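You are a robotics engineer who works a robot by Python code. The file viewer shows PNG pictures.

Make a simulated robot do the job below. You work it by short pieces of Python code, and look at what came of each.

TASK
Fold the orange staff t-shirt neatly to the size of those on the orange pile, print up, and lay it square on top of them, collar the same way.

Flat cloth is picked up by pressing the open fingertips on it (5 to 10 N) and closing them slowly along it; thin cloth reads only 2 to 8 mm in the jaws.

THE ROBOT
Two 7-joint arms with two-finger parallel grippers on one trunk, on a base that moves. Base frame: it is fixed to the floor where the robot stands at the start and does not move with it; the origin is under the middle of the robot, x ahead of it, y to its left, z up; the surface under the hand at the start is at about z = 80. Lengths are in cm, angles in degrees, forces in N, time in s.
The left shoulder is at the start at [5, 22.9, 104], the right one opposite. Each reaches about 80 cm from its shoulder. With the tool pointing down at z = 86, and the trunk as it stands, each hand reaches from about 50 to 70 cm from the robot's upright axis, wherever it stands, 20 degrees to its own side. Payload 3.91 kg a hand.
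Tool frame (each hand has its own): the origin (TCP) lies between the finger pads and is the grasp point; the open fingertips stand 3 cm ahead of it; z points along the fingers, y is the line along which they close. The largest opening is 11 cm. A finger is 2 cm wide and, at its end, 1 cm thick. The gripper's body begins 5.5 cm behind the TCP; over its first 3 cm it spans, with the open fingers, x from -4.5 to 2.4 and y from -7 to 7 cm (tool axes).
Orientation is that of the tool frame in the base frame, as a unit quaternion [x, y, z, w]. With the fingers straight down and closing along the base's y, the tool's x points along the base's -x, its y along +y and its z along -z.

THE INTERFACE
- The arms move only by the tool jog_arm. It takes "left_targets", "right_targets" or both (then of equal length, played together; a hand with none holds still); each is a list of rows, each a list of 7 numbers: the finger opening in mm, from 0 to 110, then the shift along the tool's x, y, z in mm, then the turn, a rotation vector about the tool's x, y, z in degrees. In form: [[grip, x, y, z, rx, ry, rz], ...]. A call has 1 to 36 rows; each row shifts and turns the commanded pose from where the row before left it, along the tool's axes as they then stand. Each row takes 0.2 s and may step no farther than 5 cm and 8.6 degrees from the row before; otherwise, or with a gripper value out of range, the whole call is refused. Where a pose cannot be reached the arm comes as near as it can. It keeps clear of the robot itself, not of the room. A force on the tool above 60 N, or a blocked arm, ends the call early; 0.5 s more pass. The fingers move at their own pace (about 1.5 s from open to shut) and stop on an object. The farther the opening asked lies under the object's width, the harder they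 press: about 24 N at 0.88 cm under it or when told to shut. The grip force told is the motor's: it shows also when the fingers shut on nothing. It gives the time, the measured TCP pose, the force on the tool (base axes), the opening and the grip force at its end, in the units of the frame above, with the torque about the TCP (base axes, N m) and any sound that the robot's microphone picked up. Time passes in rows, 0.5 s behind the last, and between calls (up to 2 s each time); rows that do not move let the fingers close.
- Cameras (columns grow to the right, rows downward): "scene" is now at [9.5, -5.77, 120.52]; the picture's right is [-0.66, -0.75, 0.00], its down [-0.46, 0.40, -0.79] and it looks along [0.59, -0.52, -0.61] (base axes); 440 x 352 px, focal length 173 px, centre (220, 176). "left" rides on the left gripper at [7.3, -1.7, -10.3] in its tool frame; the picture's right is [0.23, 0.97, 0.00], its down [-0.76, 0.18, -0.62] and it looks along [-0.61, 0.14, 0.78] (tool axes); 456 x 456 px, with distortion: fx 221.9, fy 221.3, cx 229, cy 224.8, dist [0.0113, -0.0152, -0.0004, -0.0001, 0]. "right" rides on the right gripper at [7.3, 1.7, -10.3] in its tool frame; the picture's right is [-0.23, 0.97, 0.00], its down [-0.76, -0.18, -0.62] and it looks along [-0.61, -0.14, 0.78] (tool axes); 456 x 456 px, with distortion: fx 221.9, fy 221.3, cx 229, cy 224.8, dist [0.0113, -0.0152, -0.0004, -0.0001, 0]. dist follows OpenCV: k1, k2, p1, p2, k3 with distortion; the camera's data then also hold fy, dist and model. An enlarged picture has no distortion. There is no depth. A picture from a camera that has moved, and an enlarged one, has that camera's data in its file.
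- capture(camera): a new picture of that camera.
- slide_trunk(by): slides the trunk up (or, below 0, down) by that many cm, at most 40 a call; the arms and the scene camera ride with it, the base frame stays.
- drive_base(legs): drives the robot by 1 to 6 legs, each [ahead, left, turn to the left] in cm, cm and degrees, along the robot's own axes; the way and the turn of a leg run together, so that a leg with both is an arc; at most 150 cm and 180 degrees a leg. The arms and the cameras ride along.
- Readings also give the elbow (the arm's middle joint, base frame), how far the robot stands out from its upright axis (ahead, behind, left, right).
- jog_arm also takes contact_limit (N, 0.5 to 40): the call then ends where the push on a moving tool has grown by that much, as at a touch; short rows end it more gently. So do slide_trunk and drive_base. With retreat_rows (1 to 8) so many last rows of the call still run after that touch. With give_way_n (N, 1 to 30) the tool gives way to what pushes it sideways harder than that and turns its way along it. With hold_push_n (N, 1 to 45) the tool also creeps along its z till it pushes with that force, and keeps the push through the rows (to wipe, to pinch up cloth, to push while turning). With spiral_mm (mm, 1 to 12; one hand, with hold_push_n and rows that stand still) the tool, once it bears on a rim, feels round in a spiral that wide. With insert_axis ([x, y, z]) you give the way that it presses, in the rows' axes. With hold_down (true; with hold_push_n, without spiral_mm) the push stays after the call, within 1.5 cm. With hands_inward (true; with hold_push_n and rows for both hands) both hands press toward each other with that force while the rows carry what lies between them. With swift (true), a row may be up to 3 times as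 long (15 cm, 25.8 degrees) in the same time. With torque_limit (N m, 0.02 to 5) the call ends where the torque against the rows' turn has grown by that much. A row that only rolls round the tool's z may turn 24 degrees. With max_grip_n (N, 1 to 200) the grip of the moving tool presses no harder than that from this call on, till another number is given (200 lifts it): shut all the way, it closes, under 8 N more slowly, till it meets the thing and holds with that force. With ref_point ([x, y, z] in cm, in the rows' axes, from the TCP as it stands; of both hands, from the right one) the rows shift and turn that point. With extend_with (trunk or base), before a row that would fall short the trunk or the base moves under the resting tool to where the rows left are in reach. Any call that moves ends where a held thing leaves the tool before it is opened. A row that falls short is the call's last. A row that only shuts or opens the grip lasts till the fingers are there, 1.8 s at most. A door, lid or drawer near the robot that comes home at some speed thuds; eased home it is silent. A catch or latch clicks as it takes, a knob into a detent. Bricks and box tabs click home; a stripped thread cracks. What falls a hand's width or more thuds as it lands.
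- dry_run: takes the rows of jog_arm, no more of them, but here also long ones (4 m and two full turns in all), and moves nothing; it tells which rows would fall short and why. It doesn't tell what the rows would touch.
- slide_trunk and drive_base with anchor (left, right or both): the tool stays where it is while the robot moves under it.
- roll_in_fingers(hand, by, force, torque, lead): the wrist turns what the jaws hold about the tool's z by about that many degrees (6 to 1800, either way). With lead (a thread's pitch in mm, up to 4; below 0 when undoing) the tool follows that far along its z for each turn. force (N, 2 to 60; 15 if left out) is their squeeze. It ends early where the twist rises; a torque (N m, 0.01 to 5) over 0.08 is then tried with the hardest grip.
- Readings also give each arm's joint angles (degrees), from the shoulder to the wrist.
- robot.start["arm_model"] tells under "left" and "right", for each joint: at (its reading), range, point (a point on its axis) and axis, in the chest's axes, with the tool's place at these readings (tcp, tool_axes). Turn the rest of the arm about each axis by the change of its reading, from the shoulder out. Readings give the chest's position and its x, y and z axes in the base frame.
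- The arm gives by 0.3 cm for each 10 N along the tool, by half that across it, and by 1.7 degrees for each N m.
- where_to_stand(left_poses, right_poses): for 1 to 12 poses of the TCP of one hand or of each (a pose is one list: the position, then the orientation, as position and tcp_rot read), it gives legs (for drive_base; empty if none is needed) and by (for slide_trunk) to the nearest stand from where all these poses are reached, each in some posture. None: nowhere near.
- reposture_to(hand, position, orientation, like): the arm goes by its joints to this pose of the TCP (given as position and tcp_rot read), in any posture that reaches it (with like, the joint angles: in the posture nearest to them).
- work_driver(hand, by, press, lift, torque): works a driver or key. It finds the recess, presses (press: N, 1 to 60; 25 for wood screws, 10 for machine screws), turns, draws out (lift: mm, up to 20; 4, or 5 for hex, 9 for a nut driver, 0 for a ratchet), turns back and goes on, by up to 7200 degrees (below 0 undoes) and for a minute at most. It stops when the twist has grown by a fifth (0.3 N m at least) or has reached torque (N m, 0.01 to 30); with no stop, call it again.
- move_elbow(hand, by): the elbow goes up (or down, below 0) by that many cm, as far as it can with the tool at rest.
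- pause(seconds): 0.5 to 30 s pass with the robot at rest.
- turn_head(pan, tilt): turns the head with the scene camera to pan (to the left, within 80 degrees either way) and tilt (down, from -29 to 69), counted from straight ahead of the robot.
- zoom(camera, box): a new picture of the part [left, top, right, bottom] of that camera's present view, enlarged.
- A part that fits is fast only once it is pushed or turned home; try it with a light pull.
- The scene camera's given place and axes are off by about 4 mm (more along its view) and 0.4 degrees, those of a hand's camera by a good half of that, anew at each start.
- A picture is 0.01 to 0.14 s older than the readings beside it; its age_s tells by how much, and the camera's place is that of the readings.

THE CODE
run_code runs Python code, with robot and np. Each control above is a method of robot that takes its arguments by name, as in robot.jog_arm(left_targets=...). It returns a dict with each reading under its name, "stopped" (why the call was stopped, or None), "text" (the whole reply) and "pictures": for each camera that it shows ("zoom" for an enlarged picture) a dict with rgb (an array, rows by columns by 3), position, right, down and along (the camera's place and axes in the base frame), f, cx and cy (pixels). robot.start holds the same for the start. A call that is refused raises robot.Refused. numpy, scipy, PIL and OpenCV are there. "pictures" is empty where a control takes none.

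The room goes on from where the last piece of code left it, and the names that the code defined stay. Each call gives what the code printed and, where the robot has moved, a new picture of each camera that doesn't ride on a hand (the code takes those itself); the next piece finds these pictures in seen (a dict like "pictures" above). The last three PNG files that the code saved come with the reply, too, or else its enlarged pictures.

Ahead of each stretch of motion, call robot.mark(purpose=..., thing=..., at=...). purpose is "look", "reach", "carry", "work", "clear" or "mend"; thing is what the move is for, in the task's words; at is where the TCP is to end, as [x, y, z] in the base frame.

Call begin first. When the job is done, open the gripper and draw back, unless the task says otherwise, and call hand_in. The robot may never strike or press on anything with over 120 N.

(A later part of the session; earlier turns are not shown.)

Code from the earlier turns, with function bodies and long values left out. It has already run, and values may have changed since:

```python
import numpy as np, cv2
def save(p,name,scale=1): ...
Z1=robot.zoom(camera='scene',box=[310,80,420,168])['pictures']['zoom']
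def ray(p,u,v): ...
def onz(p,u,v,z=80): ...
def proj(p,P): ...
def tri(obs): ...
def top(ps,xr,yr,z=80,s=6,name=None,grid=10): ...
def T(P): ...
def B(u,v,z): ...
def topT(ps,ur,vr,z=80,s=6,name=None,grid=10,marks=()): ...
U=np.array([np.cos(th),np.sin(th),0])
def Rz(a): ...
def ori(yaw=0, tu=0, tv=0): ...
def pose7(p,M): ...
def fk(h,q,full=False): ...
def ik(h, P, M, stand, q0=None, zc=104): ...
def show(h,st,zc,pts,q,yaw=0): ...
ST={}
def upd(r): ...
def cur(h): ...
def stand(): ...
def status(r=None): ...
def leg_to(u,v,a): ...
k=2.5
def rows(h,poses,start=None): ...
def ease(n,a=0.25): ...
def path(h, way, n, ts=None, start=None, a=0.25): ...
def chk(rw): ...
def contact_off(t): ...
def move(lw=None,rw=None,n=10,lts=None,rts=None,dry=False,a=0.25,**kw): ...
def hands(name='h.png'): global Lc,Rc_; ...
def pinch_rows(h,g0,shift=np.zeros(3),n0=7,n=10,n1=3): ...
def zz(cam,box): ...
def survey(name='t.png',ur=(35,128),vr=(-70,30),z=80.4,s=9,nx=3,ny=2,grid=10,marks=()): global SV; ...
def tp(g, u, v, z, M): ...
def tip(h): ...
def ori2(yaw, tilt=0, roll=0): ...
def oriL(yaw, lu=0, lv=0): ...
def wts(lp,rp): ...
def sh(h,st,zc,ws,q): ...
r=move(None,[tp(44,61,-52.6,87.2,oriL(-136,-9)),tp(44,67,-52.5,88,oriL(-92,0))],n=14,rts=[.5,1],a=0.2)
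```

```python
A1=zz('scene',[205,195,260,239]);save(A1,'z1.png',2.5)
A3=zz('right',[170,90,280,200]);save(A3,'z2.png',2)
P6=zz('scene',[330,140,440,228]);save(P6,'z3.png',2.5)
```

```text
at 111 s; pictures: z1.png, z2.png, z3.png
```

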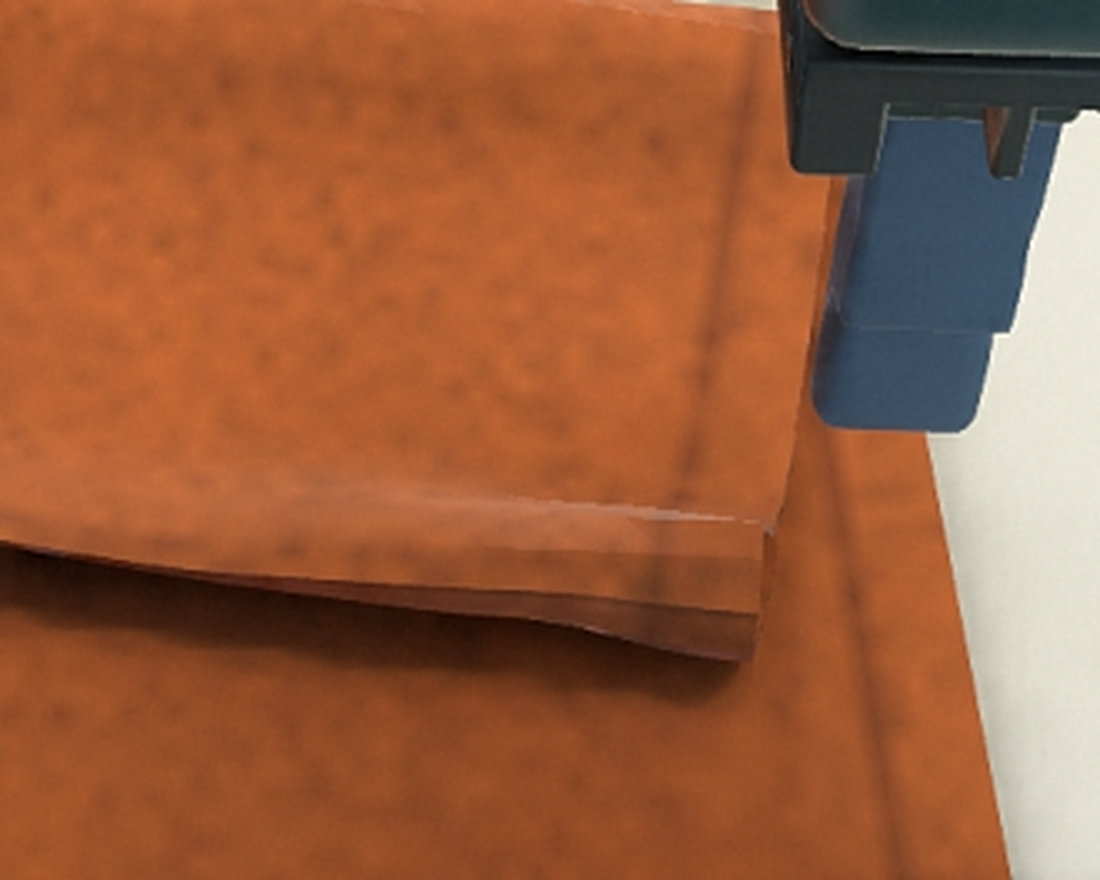

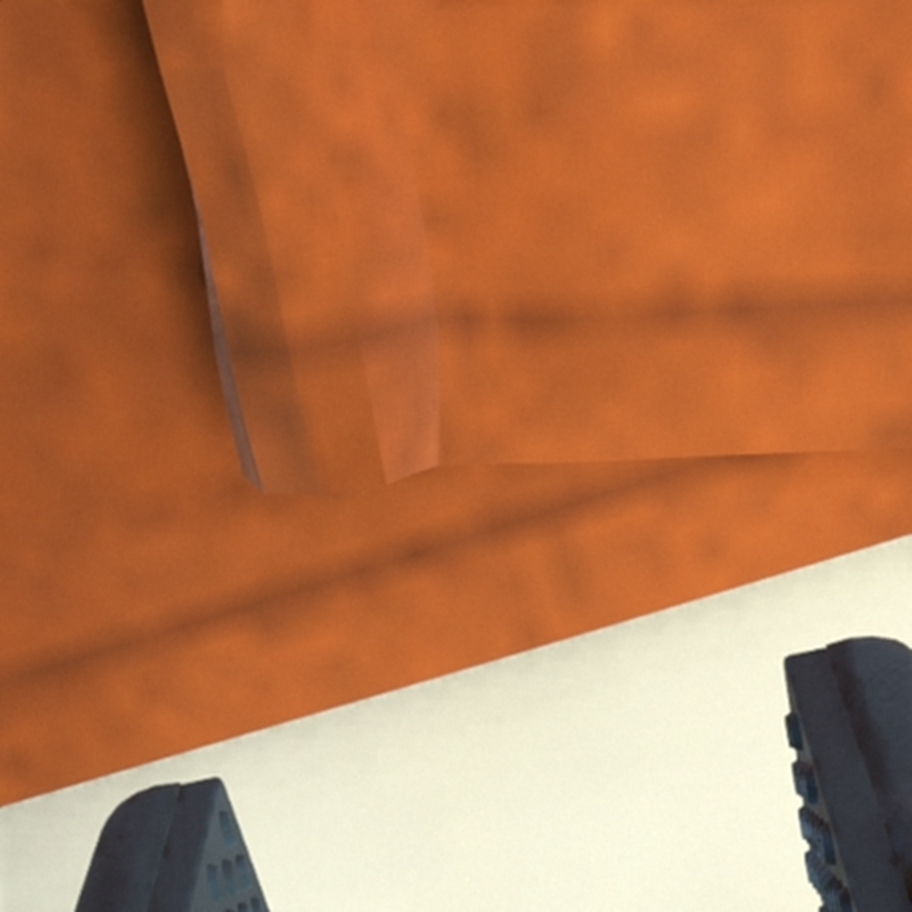

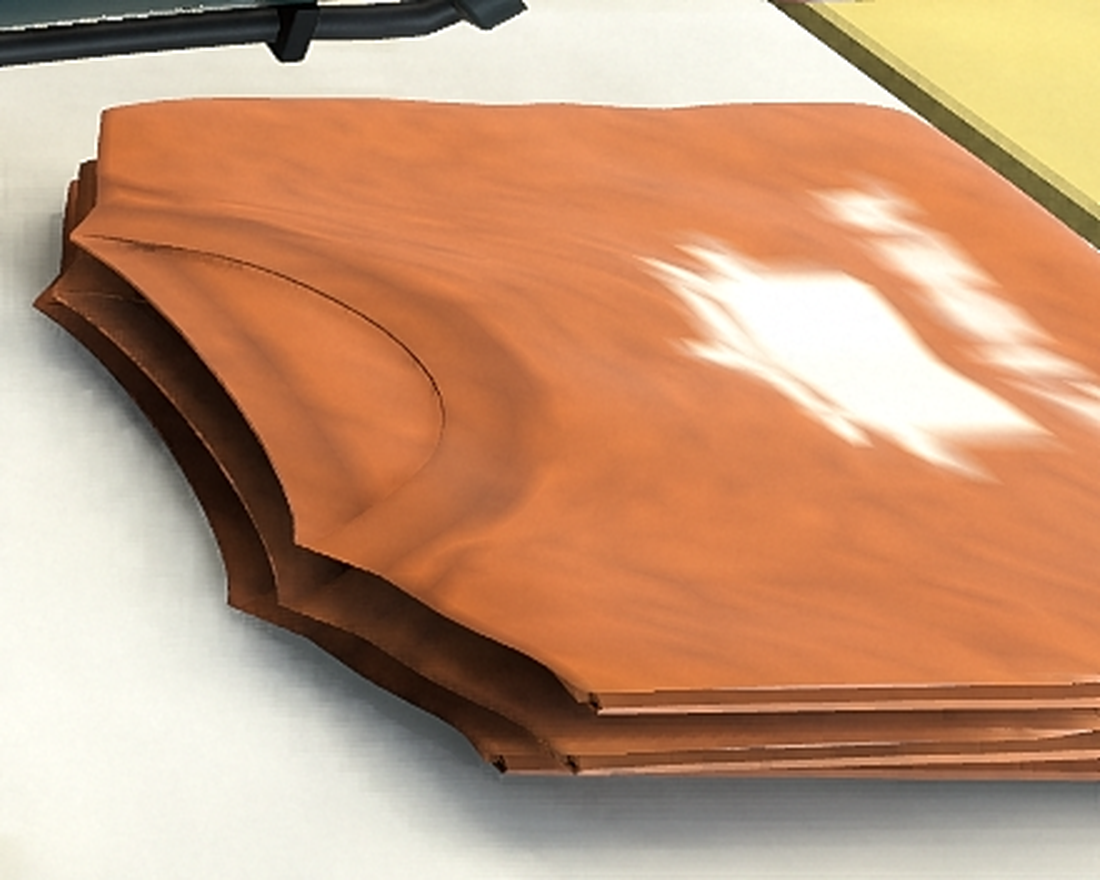

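```python
for n,(a,b) in dict(lip=((765,523),(437,465)),ext=((752,660),(250,487)),mid=((758,612),(325,490))).items():
    P,e=tri([(A1,a[0]/2.5,a[1]/2.5),(A3,b[0]/2,b[1]/2)]);print(n,np.round(T(P),1),e)
for n,(a,b) in dict(nkN=((340,487),(295,545)),nkF=((127,388),(70,237)),FL=((109,329),(102,112)),NL=((527,518),(597,712)),NL3=((486,587),(505,771)),nkN3=((306,550),(229,603)),nkF3=((108,450),(33,304)),FR=((497,279),(895,108))).items():
    P,e=tri([(Z1,a[0]/k,a[1]/k),(P6,b[0]/k,b[1]/k)]);print(n,np.round(T(P),1),e)
Mr=oriL(-94,0,0)
r=move(None,[tp(44,65.8,-50.3,84,Mr),tp(44,65.6,-49.8,80.75,Mr)],n=8)
def close_rows(h,g0,shift,n=7,n1=3):
    P,M=cur(h);d=M.T@np.asarray(shift,float)*10/n
    return [[float(g0*(1-(i+1)/n))]+[float(x) for x in d]+[0,0,0] for i in range(n)]+[[0,0,0,0,0,0,0]]*n1
if r and ST['right_contact_force'][2]<3:
    r=robot.jog_arm(right_targets=close_rows('right',44,0.7*U,n1=1));status(r)
    a=zz('right',[150,100,310,260]);save(a,'z2.png',2)
```

```text
lip [ 66.5 -52.   80.9] [np.float64(0.07), np.float64(0.07)]
ext [ 64.4 -51.7  80.7] [np.float64(0.13), np.float64(0.13)]
mid [ 65.1 -51.9  80.7] [np.float64(0.18), np.float64(0.18)]
nkN [ 73.7 -88.6  84.9] [np.float64(0.04), np.float64(0.04)]
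nkF [ 88.1 -88.1  85.2] [np.float64(0.09), np.float64(0.09)]
FL [ 94.  -91.6  86.5] [np.float64(0.03), np.float64(0.03)]
NL [ 67.4 -93.5  85.2] [np.float64(0.04), np.float64(0.04)]
NL3 [ 67.9 -93.8  81.2] [np.float64(0.02), np.float64(0.02)]
nkN3 [ 74.2 -88.9  81.1] [np.float64(0.0), np.float64(0.0)]
nkF3 [ 88.6 -88.8  81.3] [np.float64(0.02), np.float64(0.02)]
FR [  94.1 -122.3   86.7] [np.float64(0.0), np.float64(0.0)]
{'right_targets': (np.float64(12.4), np.float64(0.5))}
stopped: None t 113.0
stand [ 28.  -45.1   0.6] chest z 112.01
left uvz [ 71.12  -1.72 104.98] lean u,v [-22.1   0.2] gap 0.49 gf 23.6 F [0.0, -0.2, -0.3] q [ 120   58 -116   75  -70  115 -165]
right uvz [ 65.64 -49.74  83.75] lean u,v [ 0.2 -0.1] gap 4.47 gf 0.1 F [0.1, -0.3, -0.1] q [  94   22 -112  110  -94   70    2]
stopped: None t 114.7
stand [ 28.  -45.1   0.6] chest z 112.01
left uvz [ 71.12  -1.72 104.98] lean u,v [-22.1   0.2] gap 0.49 gf 23.8 F [0.0, -0.5, -0.6] q [ 120   58 -116   75  -70  115 -165]
right uvz [ 66.33 -49.75  83.78] lean u,v [ 0.2 -0.1] gap 0.26 gf 19.3 F [-0.1, 0.2, 0.7] q [  94   22 -111  108  -93   70    1]
at 115 s; pictures: scene, z2.png
```

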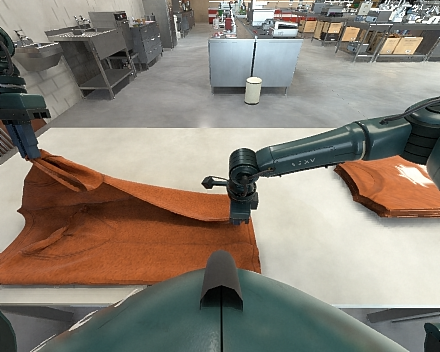

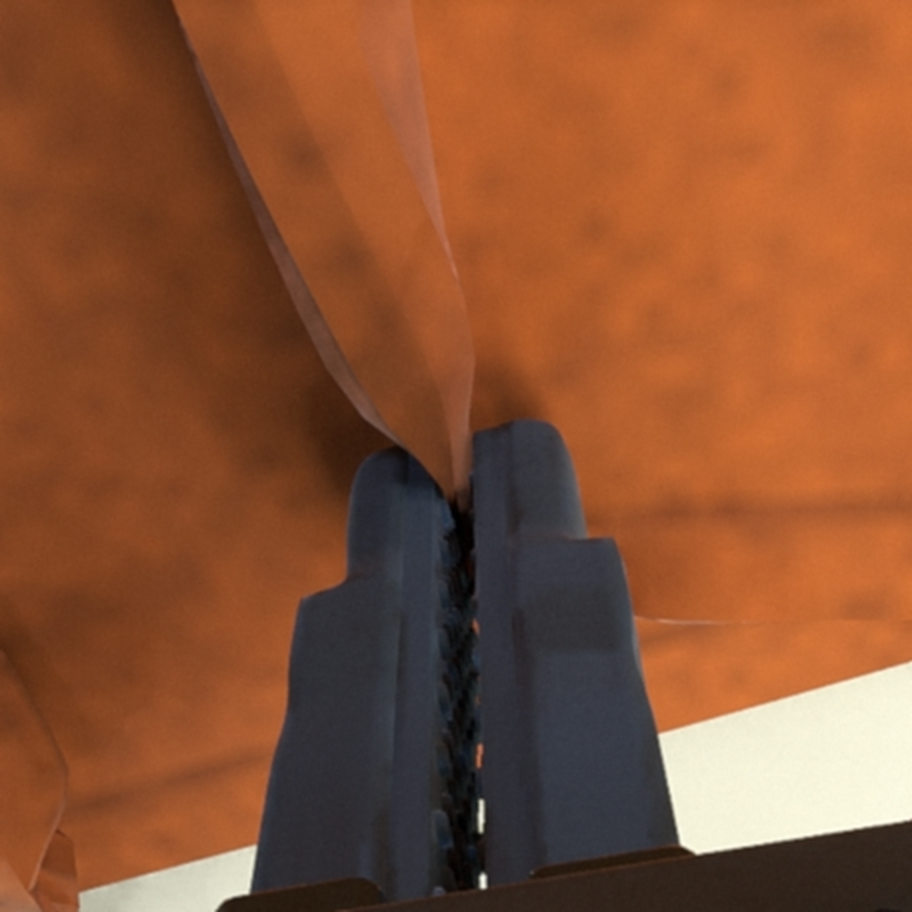

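```python
robot.mark(purpose='mend',thing='orange t-shirt: redo the far fold',at=B(82,1.5,94).tolist())
lw=[tp(0,74,-0.8,99.5,oriL(0,-22)),tp(0,79,0.7,95.3,oriL(0,-17)),tp(0,82.5,1.5,91,oriL(0,-10))]
rw=[tp(0,69,-49.7,86,oriL(-93,0)),tp(0,75.5,-49.5,89.3,oriL(-92,0)),tp(0,81,-49.2,87.8,oriL(-91,0))]
r=move(lw,rw,n=14,lts=[.33,.68,1],rts=[.33,.68,1])
if r:
    hands();_=survey(ur=(40,95),z=81);A1=zz('scene',[0,110,270,290]);save(A1,'z1.png',2.5)
```

```text
{'left_targets': (np.float64(16.8), np.float64(1.9)), 'right_targets': (np.float64(20.0), np.float64(0.4))}
DRY: left hand would fall short: row 7, 8, 9, 11, 13 (row 7: joint 6, 7 at its end (1 is at the shoulder); short by 1.4 cm and 1.0 degrees; another posture of the arm reaches the last pose; with extend_with the robot looks for a place from which the rows are in reach)
at 115 s; pictures: scene
```

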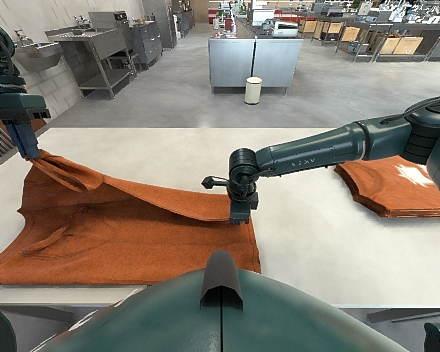

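```python
lw=[tp(0,74,-0.8,99.5,oriL(12,-19)),tp(0,79,0.7,95.3,oriL(22,-13)),tp(0,82.5,1.5,91,oriL(28,-6))]
r=move(lw,rw,n=14,lts=[.33,.68,1],rts=[.33,.68,1])
if r:
    hands();_=survey(ur=(40,95),z=81);A1=zz('scene',[0,110,270,290]);save(A1,'z1.png',2.5)
```

```text
{'left_targets': (np.float64(16.7), np.float64(3.3)), 'right_targets': (np.float64(20.0), np.float64(0.4))}
stopped: None t 118.9
stand [ 28.  -45.1   0.6] chest z 112.11
left uvz [82.78  1.53 93.96] lean u,v [-5.8 -0. ] gap 0.49 gf 23.9 F [-0.3, -0.5, -0.7] q [ 102   47 -115   50  -74   89 -152]
right uvz [ 81.07 -49.18  90.78] lean u,v [0.2 0.1] gap 0.26 gf 19.3 F [0.1, 0.1, 0.2] q [  96   14 -104   73  -81   80  -31]
at 119 s; pictures: scene, h.png, t.png, z1.png
```

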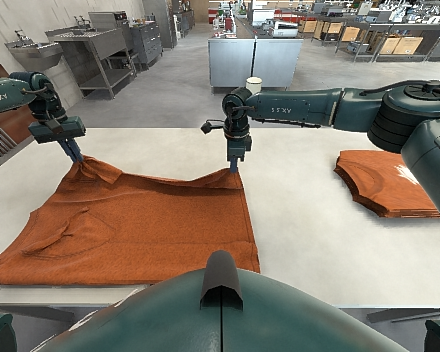

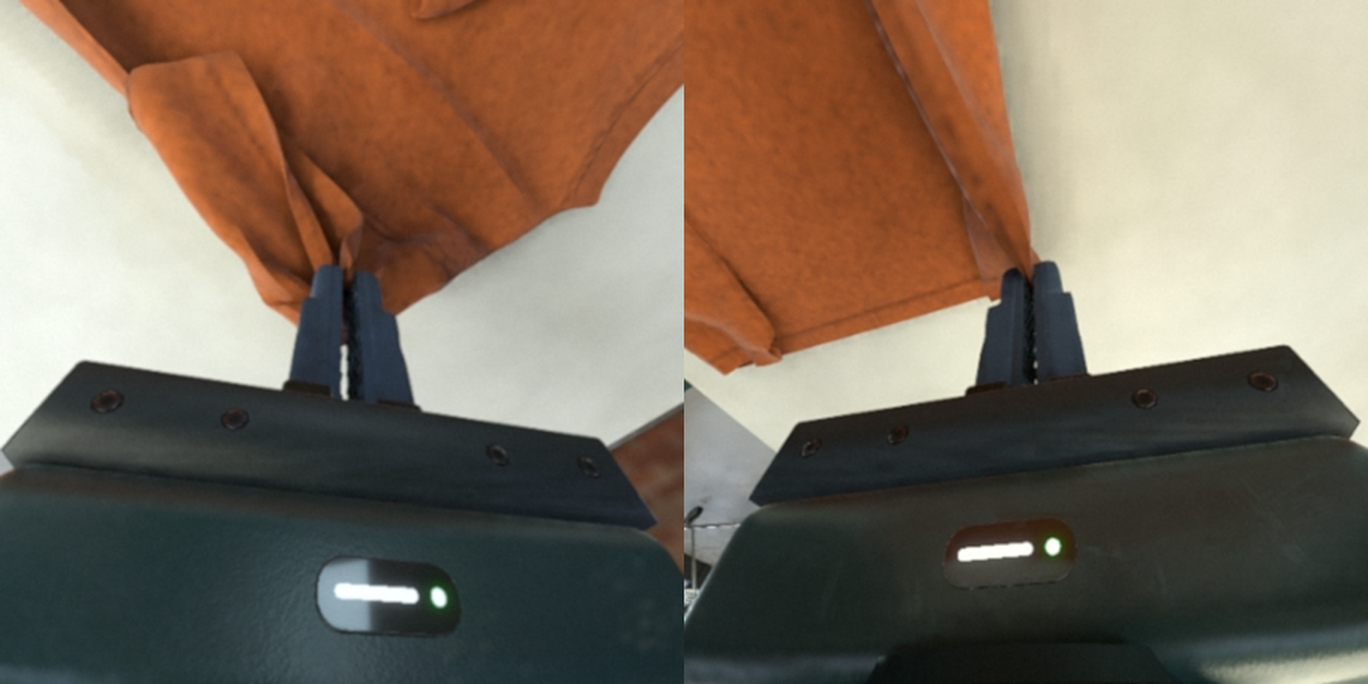

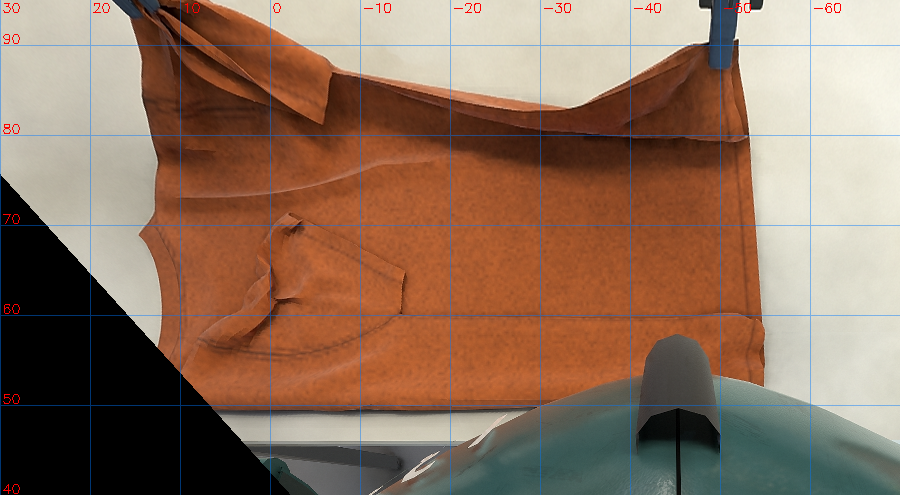

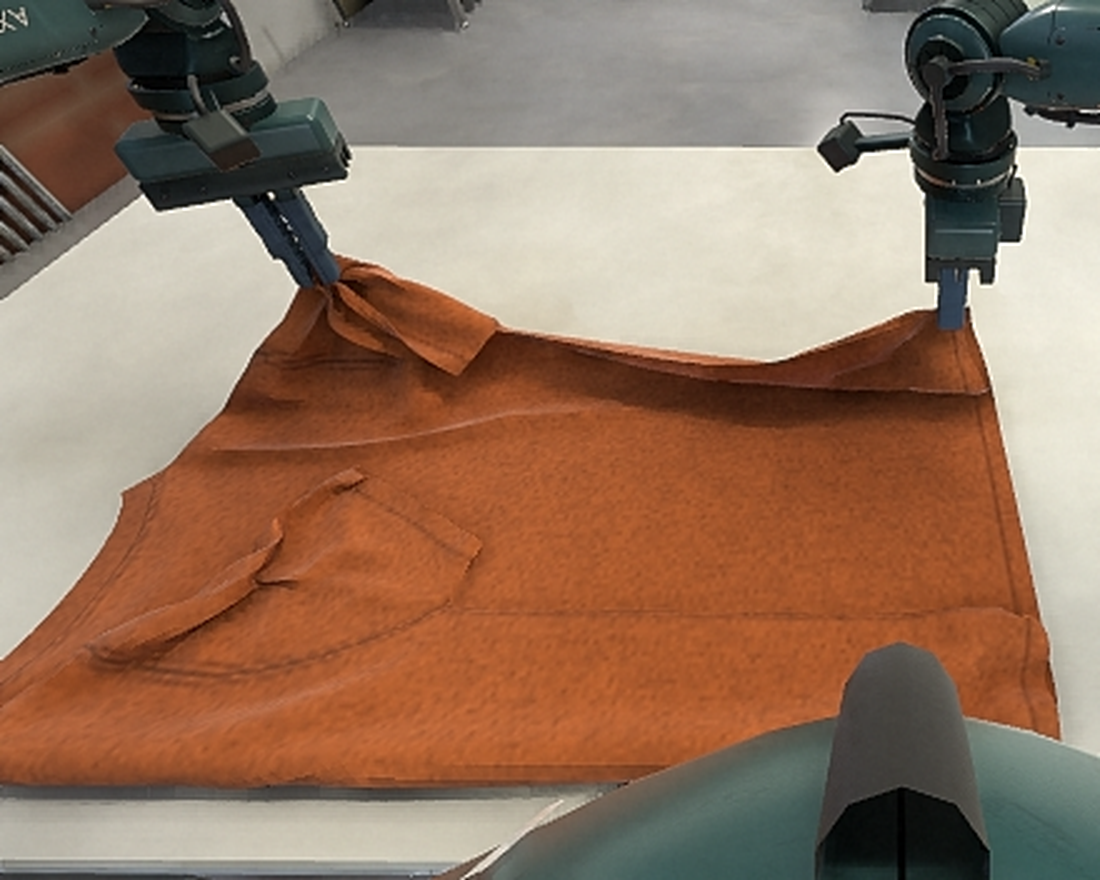

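```python
A1=zz('scene',[170,150,270,230]);save(A1,'z1.png',2.5)
A3=zz('right',[130,60,290,220]);save(A3,'z2.png',2)
A4=zz('scene',[40,135,140,215]);save(A4,'z3.png',2.5)
```

```text
at 119 s; pictures: z1.png, z2.png, z3.png
```

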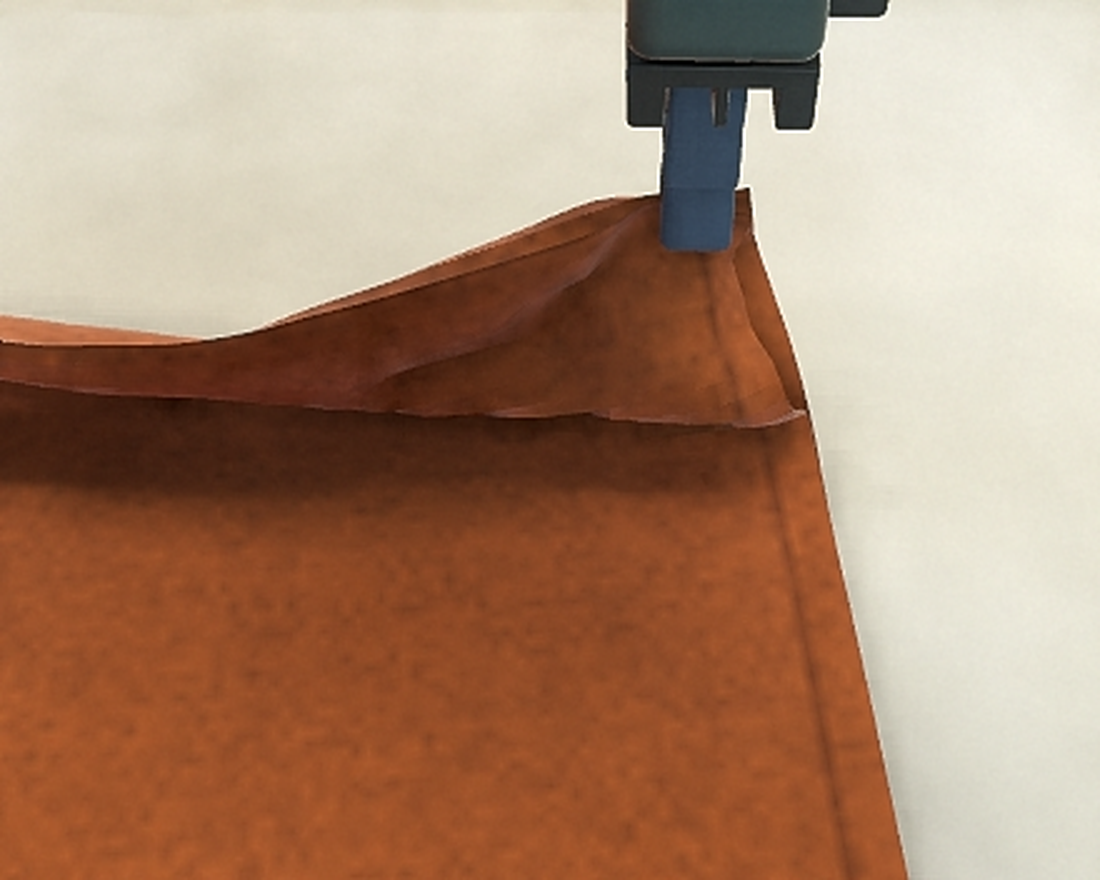

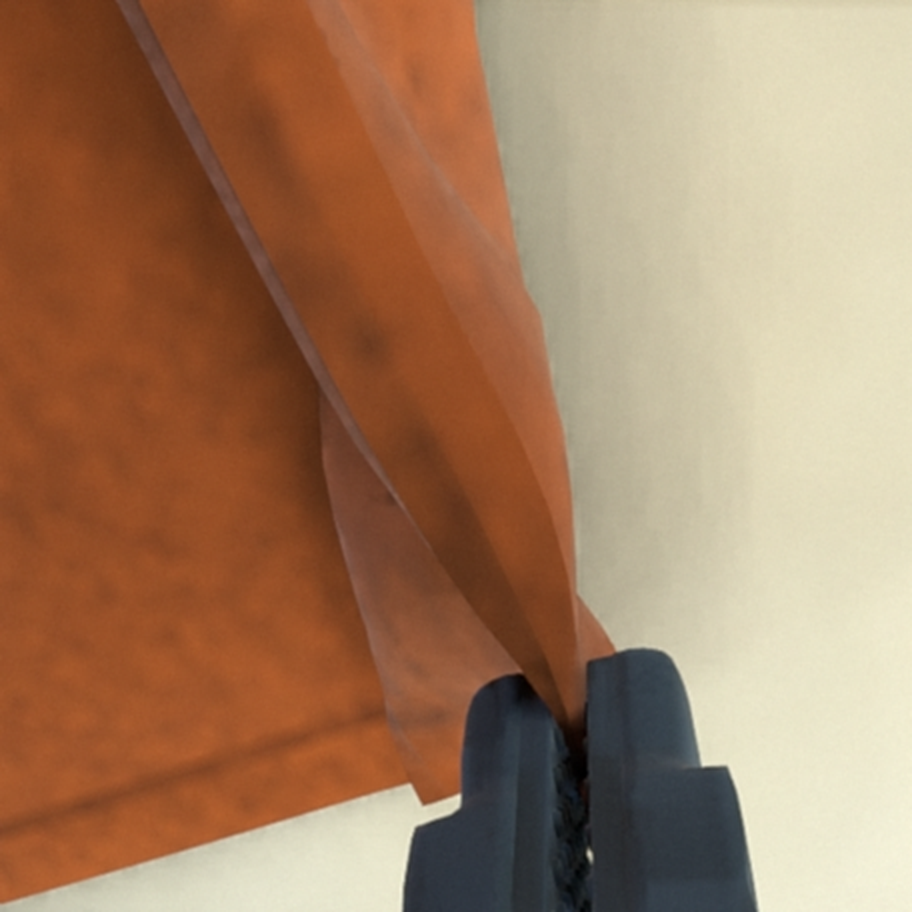

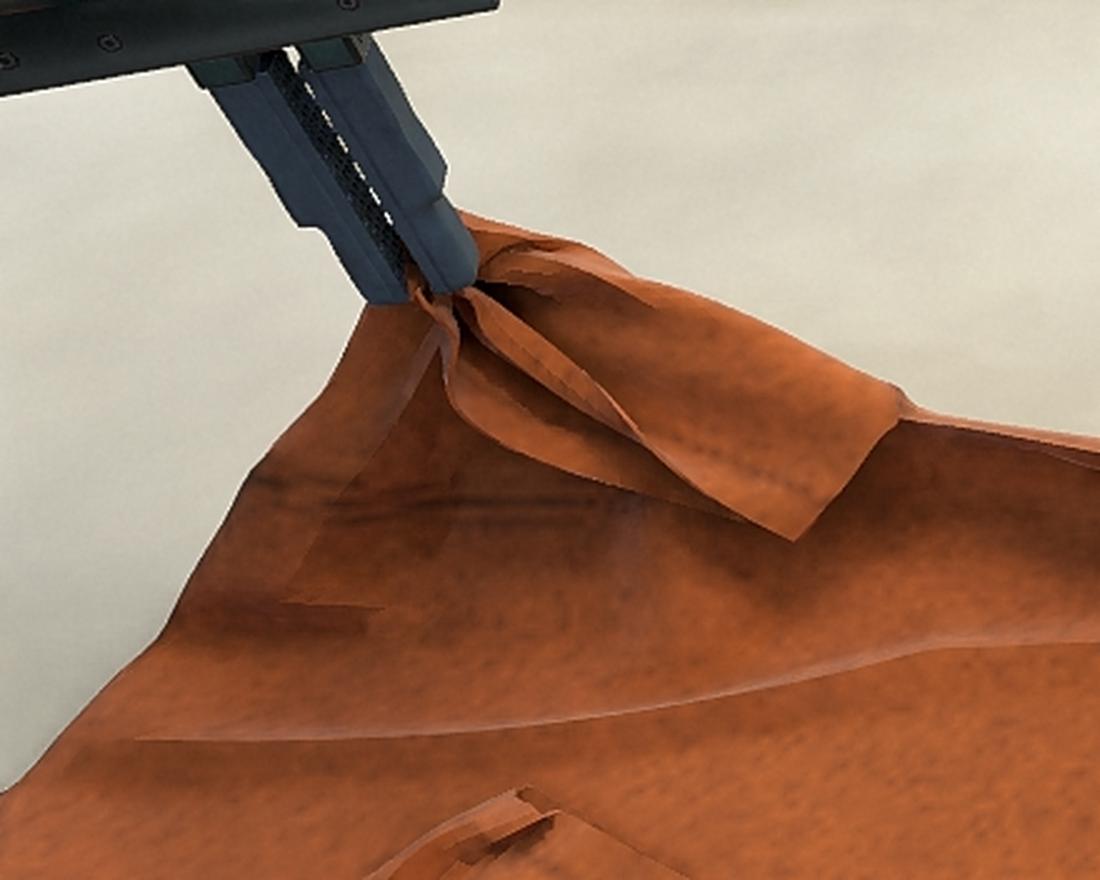

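```python
robot.mark(purpose='mend',thing='orange t-shirt: redo the far fold',at=B(63,-1.3,87).tolist())
lw=[tp(0,76,1.0,92.8,oriL(20,-18)),tp(0,69.5,0.2,91.2,oriL(12,-16)),tp(0,64.5,-0.8,87,oriL(8,0))]
rw=[tp(0,77,-49.8,87.8,oriL(-91,0,0)),tp(0,74,-50.8,86.3,oriL(-91,10,0)),tp(0,72.3,-51.8,84,oriL(-91,20,0))]
r=move(lw,rw,n=14,lts=[.33,.67,1],rts=[.33,.67,1])
if r:
    hands();_=survey(ur=(40,95),z=81);A1=zz('scene',[0,140,270,290]);save(A1,'z1.png',2.5)
```

```text
{'left_targets': (np.float64(18.9), np.float64(4.4)), 'right_targets': (np.float64(10.7), np.float64(2.6))}
stopped: None t 122.7
stand [ 28.  -45.1   0.6] chest z 111.99
left uvz [64.45 -0.86 90.08] lean u,v [-0.1  0.1] gap 0.49 gf 24.1 F [0.3, -0.6, -0.5] q [ 113   87 -119  110  -91   84 -149]
right uvz [ 71.24 -51.79  86.84] lean u,v [19.7  0.1] gap 0.26 gf 19.1 F [-0.3, 0.3, 0.1] q [ 100   25 -115  115 -111   68    7]
at 123 s; pictures: scene, h.png, t.png, z1.png
```

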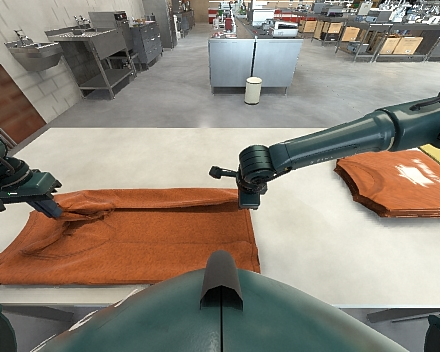

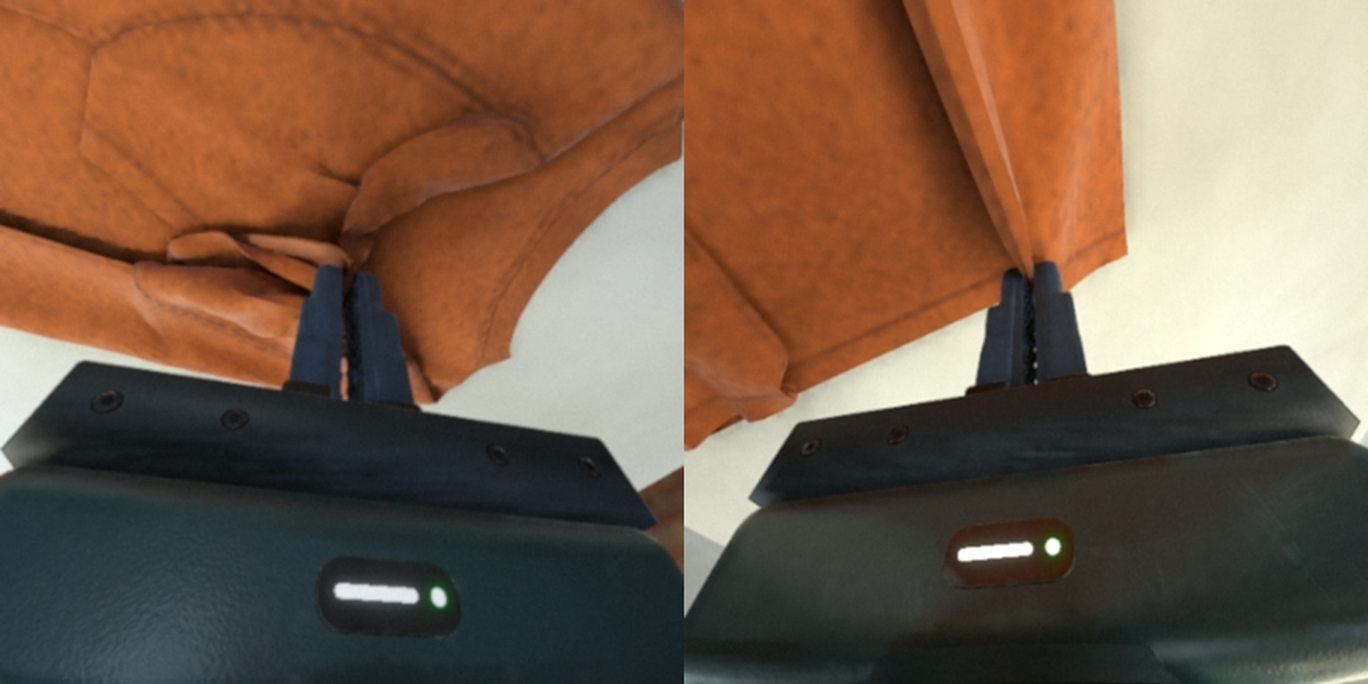

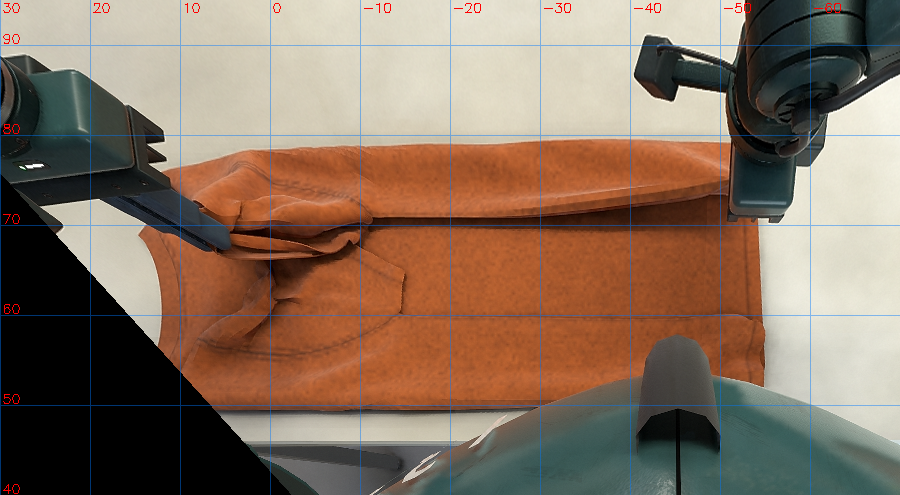

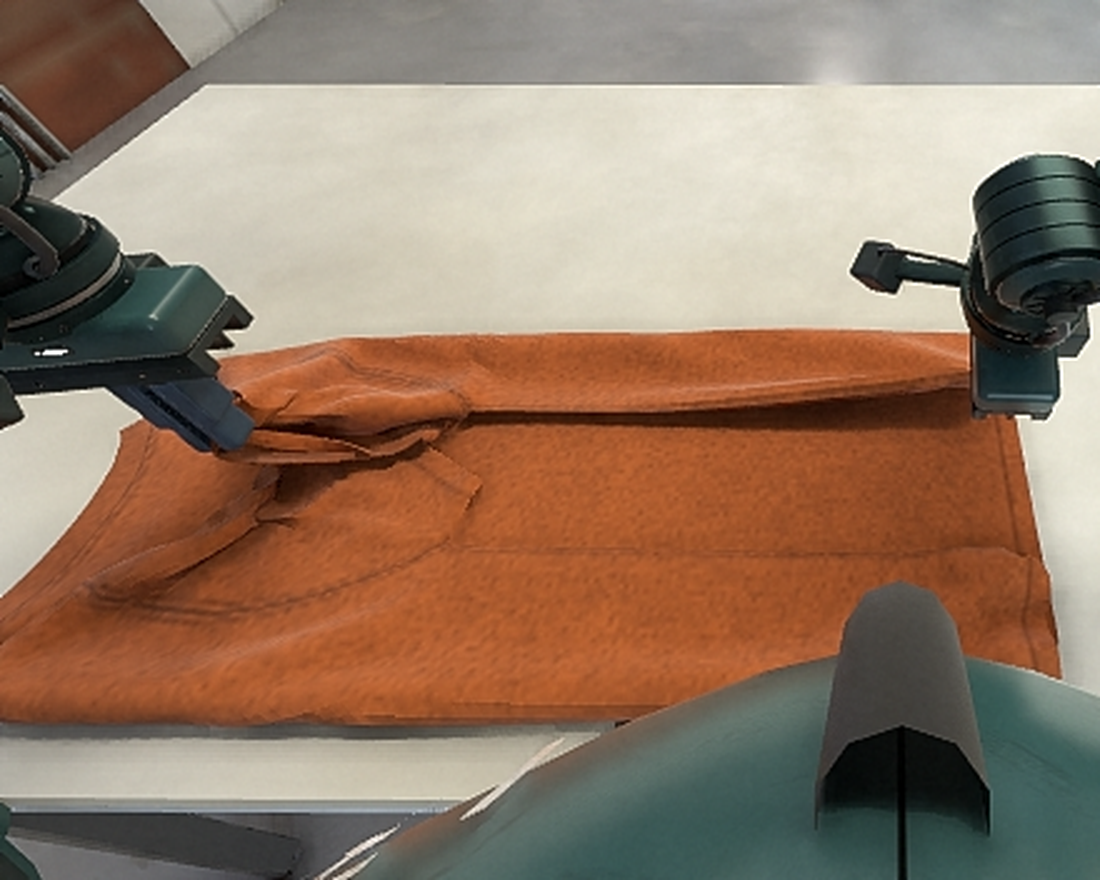

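```python
lw=[tp(0,62,-0.2,85.8,oriL(8,4)),tp(0,59.5,0.2,84.3,oriL(8,8))]
rw=[tp(0,71,-52.1,83.5,oriL(-91,27,0)),tp(0,70,-52.3,83,oriL(-91,33,0))]
r=move(lw,rw,n=8)
if r:
    hands();_=survey(ur=(40,95),z=81);A1=zz('scene',[0,170,150,290]);save(A1,'z1.png',2.5)
    print('hem fold',T(onz(Rc_,(1127-684)/1.5,252/1.5,81)))
```

```text
{'left_targets': (np.float64(9.3), np.float64(1.3)), 'right_targets': (np.float64(4.9), np.float64(2.0))}
stopped: None t 124.8
stand [ 28.  -45.1   0.6] chest z 111.94
left uvz [59.18  0.24 87.25] lean u,v [ 7.9 -0.2] gap 0.49 gf 23.9 F [0.2, -0.6, -0.6] q [ 113  104 -121  122 -102   78 -153]
right uvz [ 68.36 -52.3   85.56] lean u,v [33.2  0.3] gap 0.26 gf 19.8 F [-0.1, 0.0, -0.2] q [  98   24 -120  126 -134   75   25]
hem fold [ 78.23861713 -55.12311036  81.        ]
at 125 s; pictures: scene, h.png, t.png, z1.png
```

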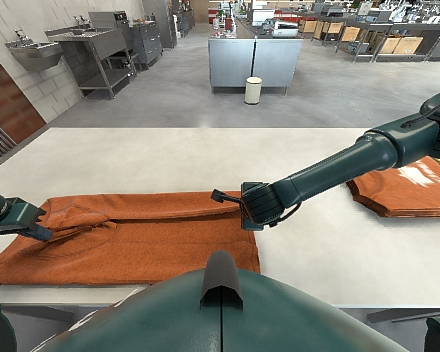

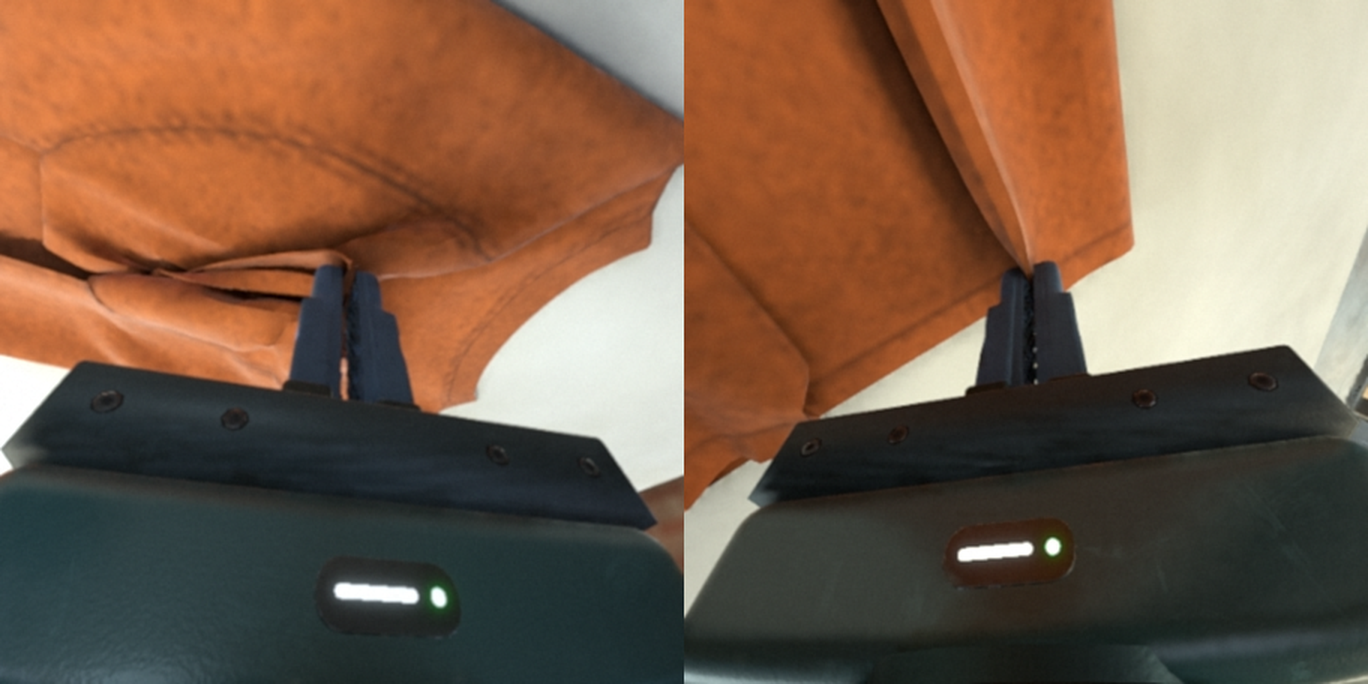

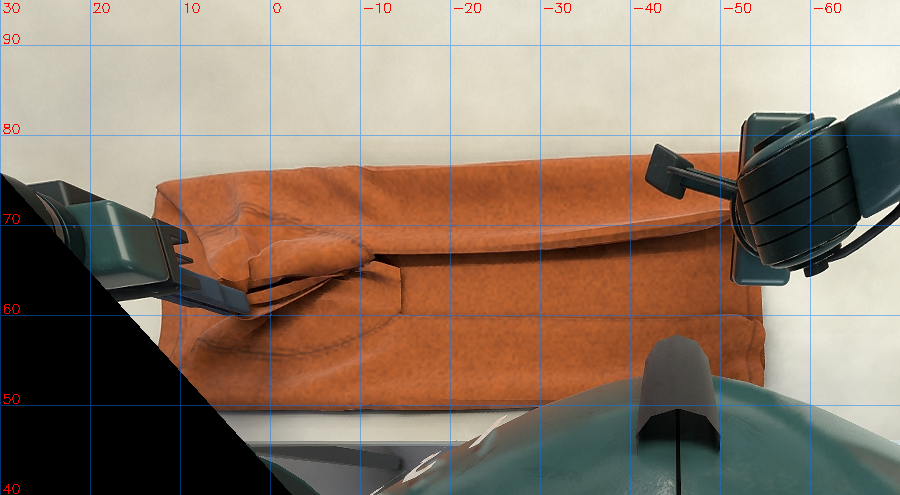

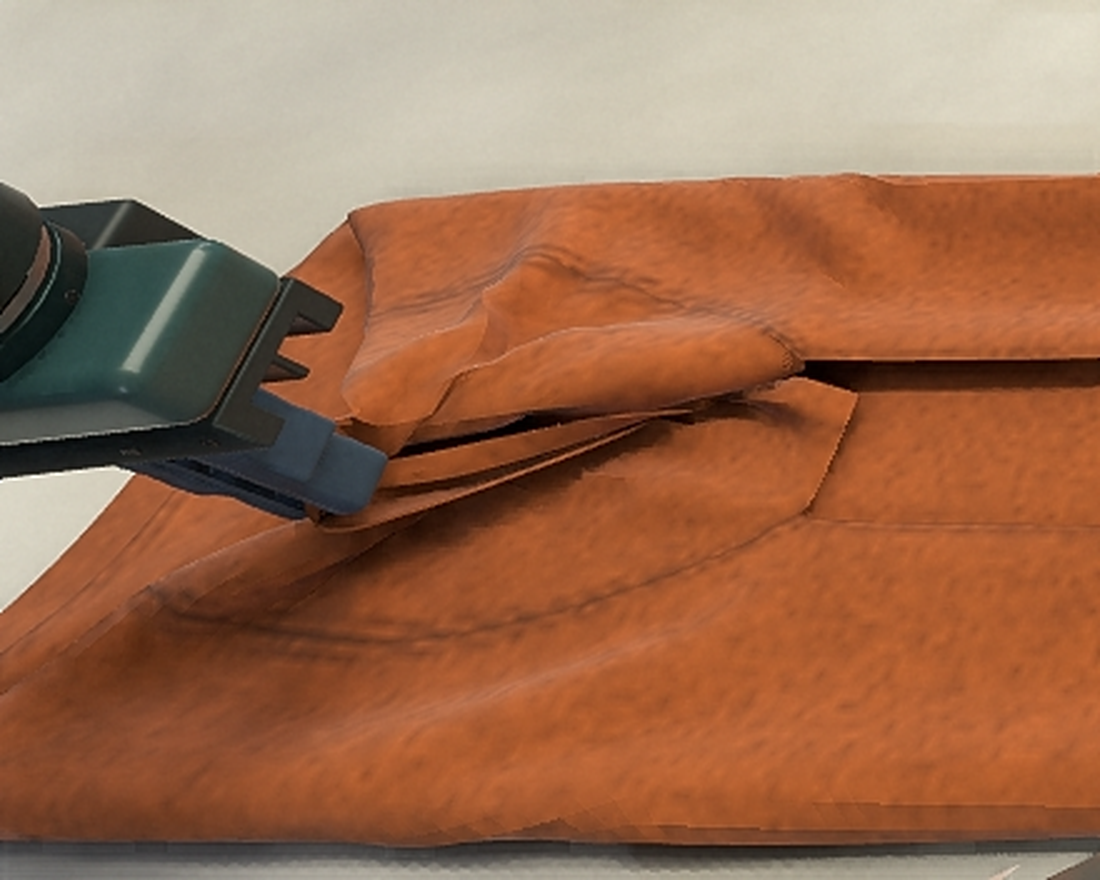

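```python
robot.mark(purpose='clear',thing='orange t-shirt',at=B(58,-8,95).tolist())
lw=[tp(0,59.0,-0.1,83,oriL(8,8)),tp(14,58.6,-0.3,82.8,oriL(8,8)),tp(45,57.5,-1.0,83.2,oriL(8,6)),tp(46,58,-7,91,oriL(6,0))]
rw=[tp(0,69.8,-52.3,82.5,oriL(-91,35,0)),tp(14,69.3,-52.3,82.5,oriL(-91,35,0)),tp(45,67,-52.3,83.3,oriL(-91,28,0)),tp(46,63,-52.3,89.5,oriL(-112,6,0))]
ts=[.15,.27,.55,1]
r=move(lw,rw,n=17,lts=ts,rts=ts,a=0.1)
if r:
    hands();_=survey(ur=(40,95),z=81);A1=zz('scene',[0,170,150,290]);save(A1,'z1.png',2.5)
```

```text
{'left_targets': (np.float64(20.3), np.float64(0.9)), 'right_targets': (np.float64(13.2), np.float64(4.2))}
stopped: None t 128.9
stand [ 28.  -45.1   0.6] chest z 111.96
left uvz [58.   -7.06 93.98] lean u,v [0.2 0.2] gap 4.55 gf 0.0 F [0.3, -0.4, -0.5] q [ 114   94 -111  130  -90   94 -138]
right uvz [ 62.7  -52.31  92.52] lean u,v [6.1 0. ] gap 4.61 gf 0.1 F [-0.3, -0.1, 0.2] q [ 102   30 -104  125  -91   78   27]
at 129 s; pictures: scene, h.png, t.png, z1.png
```

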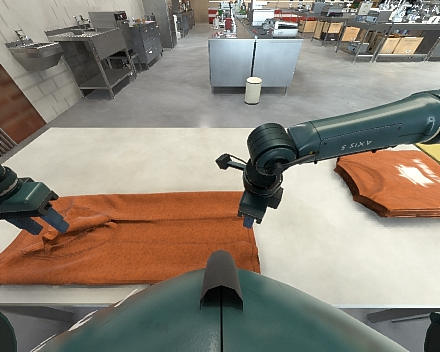

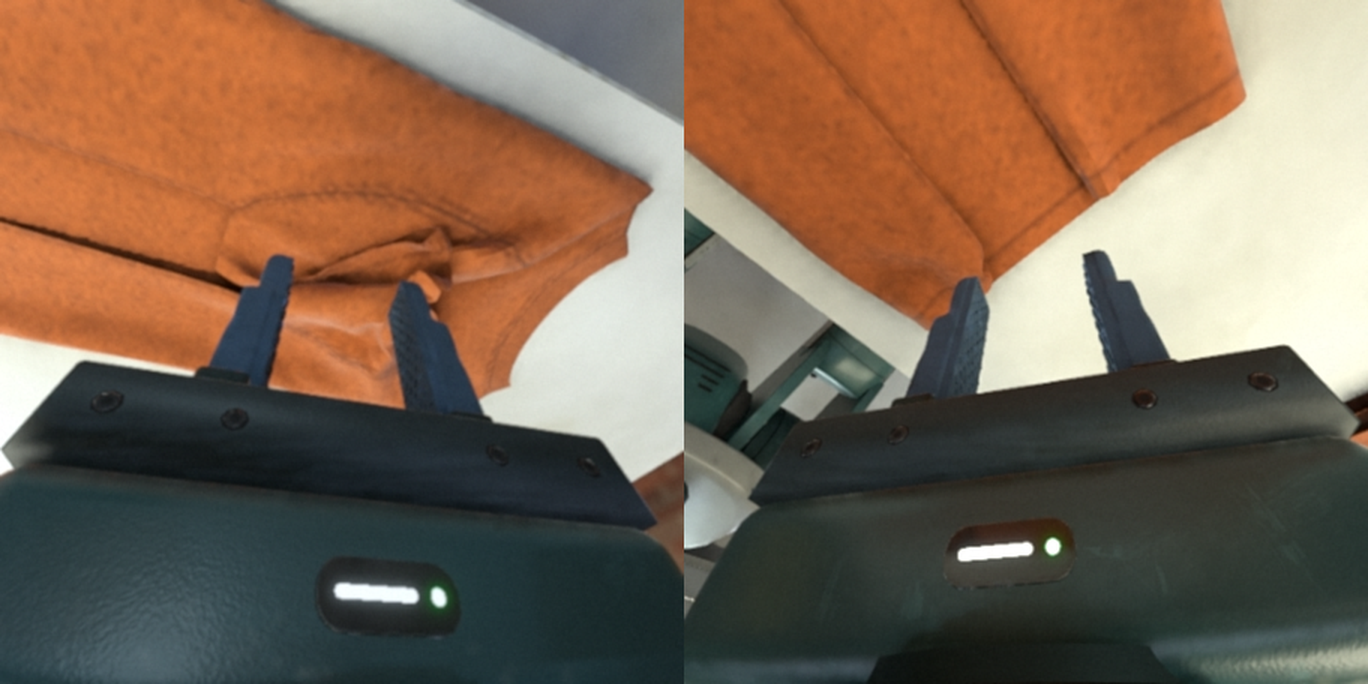

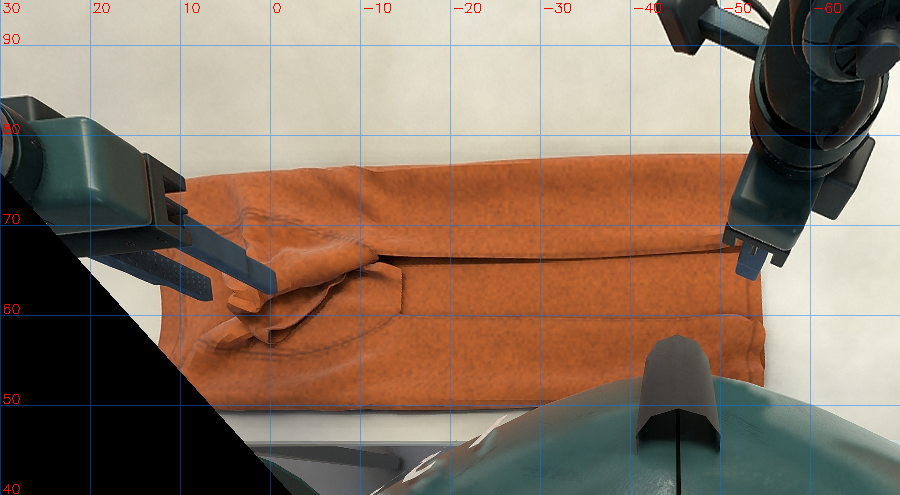

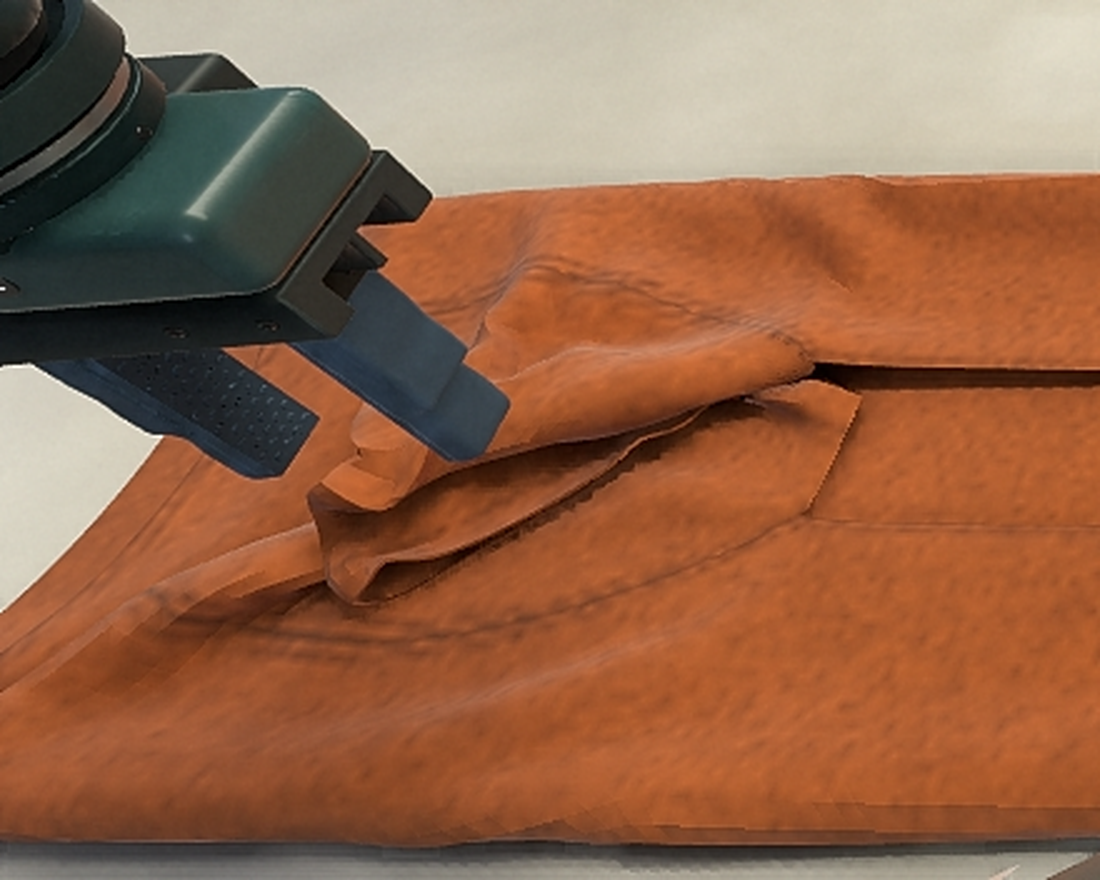

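```python
A2=zz('left',[130,110,340,290]);save(A2,'z2.png',2.4)
A3=zz('scene',[30,195,130,275]);save(A3,'z1.png',2.5)
```

```text
at 129 s; pictures: z2.png, z1.png
```

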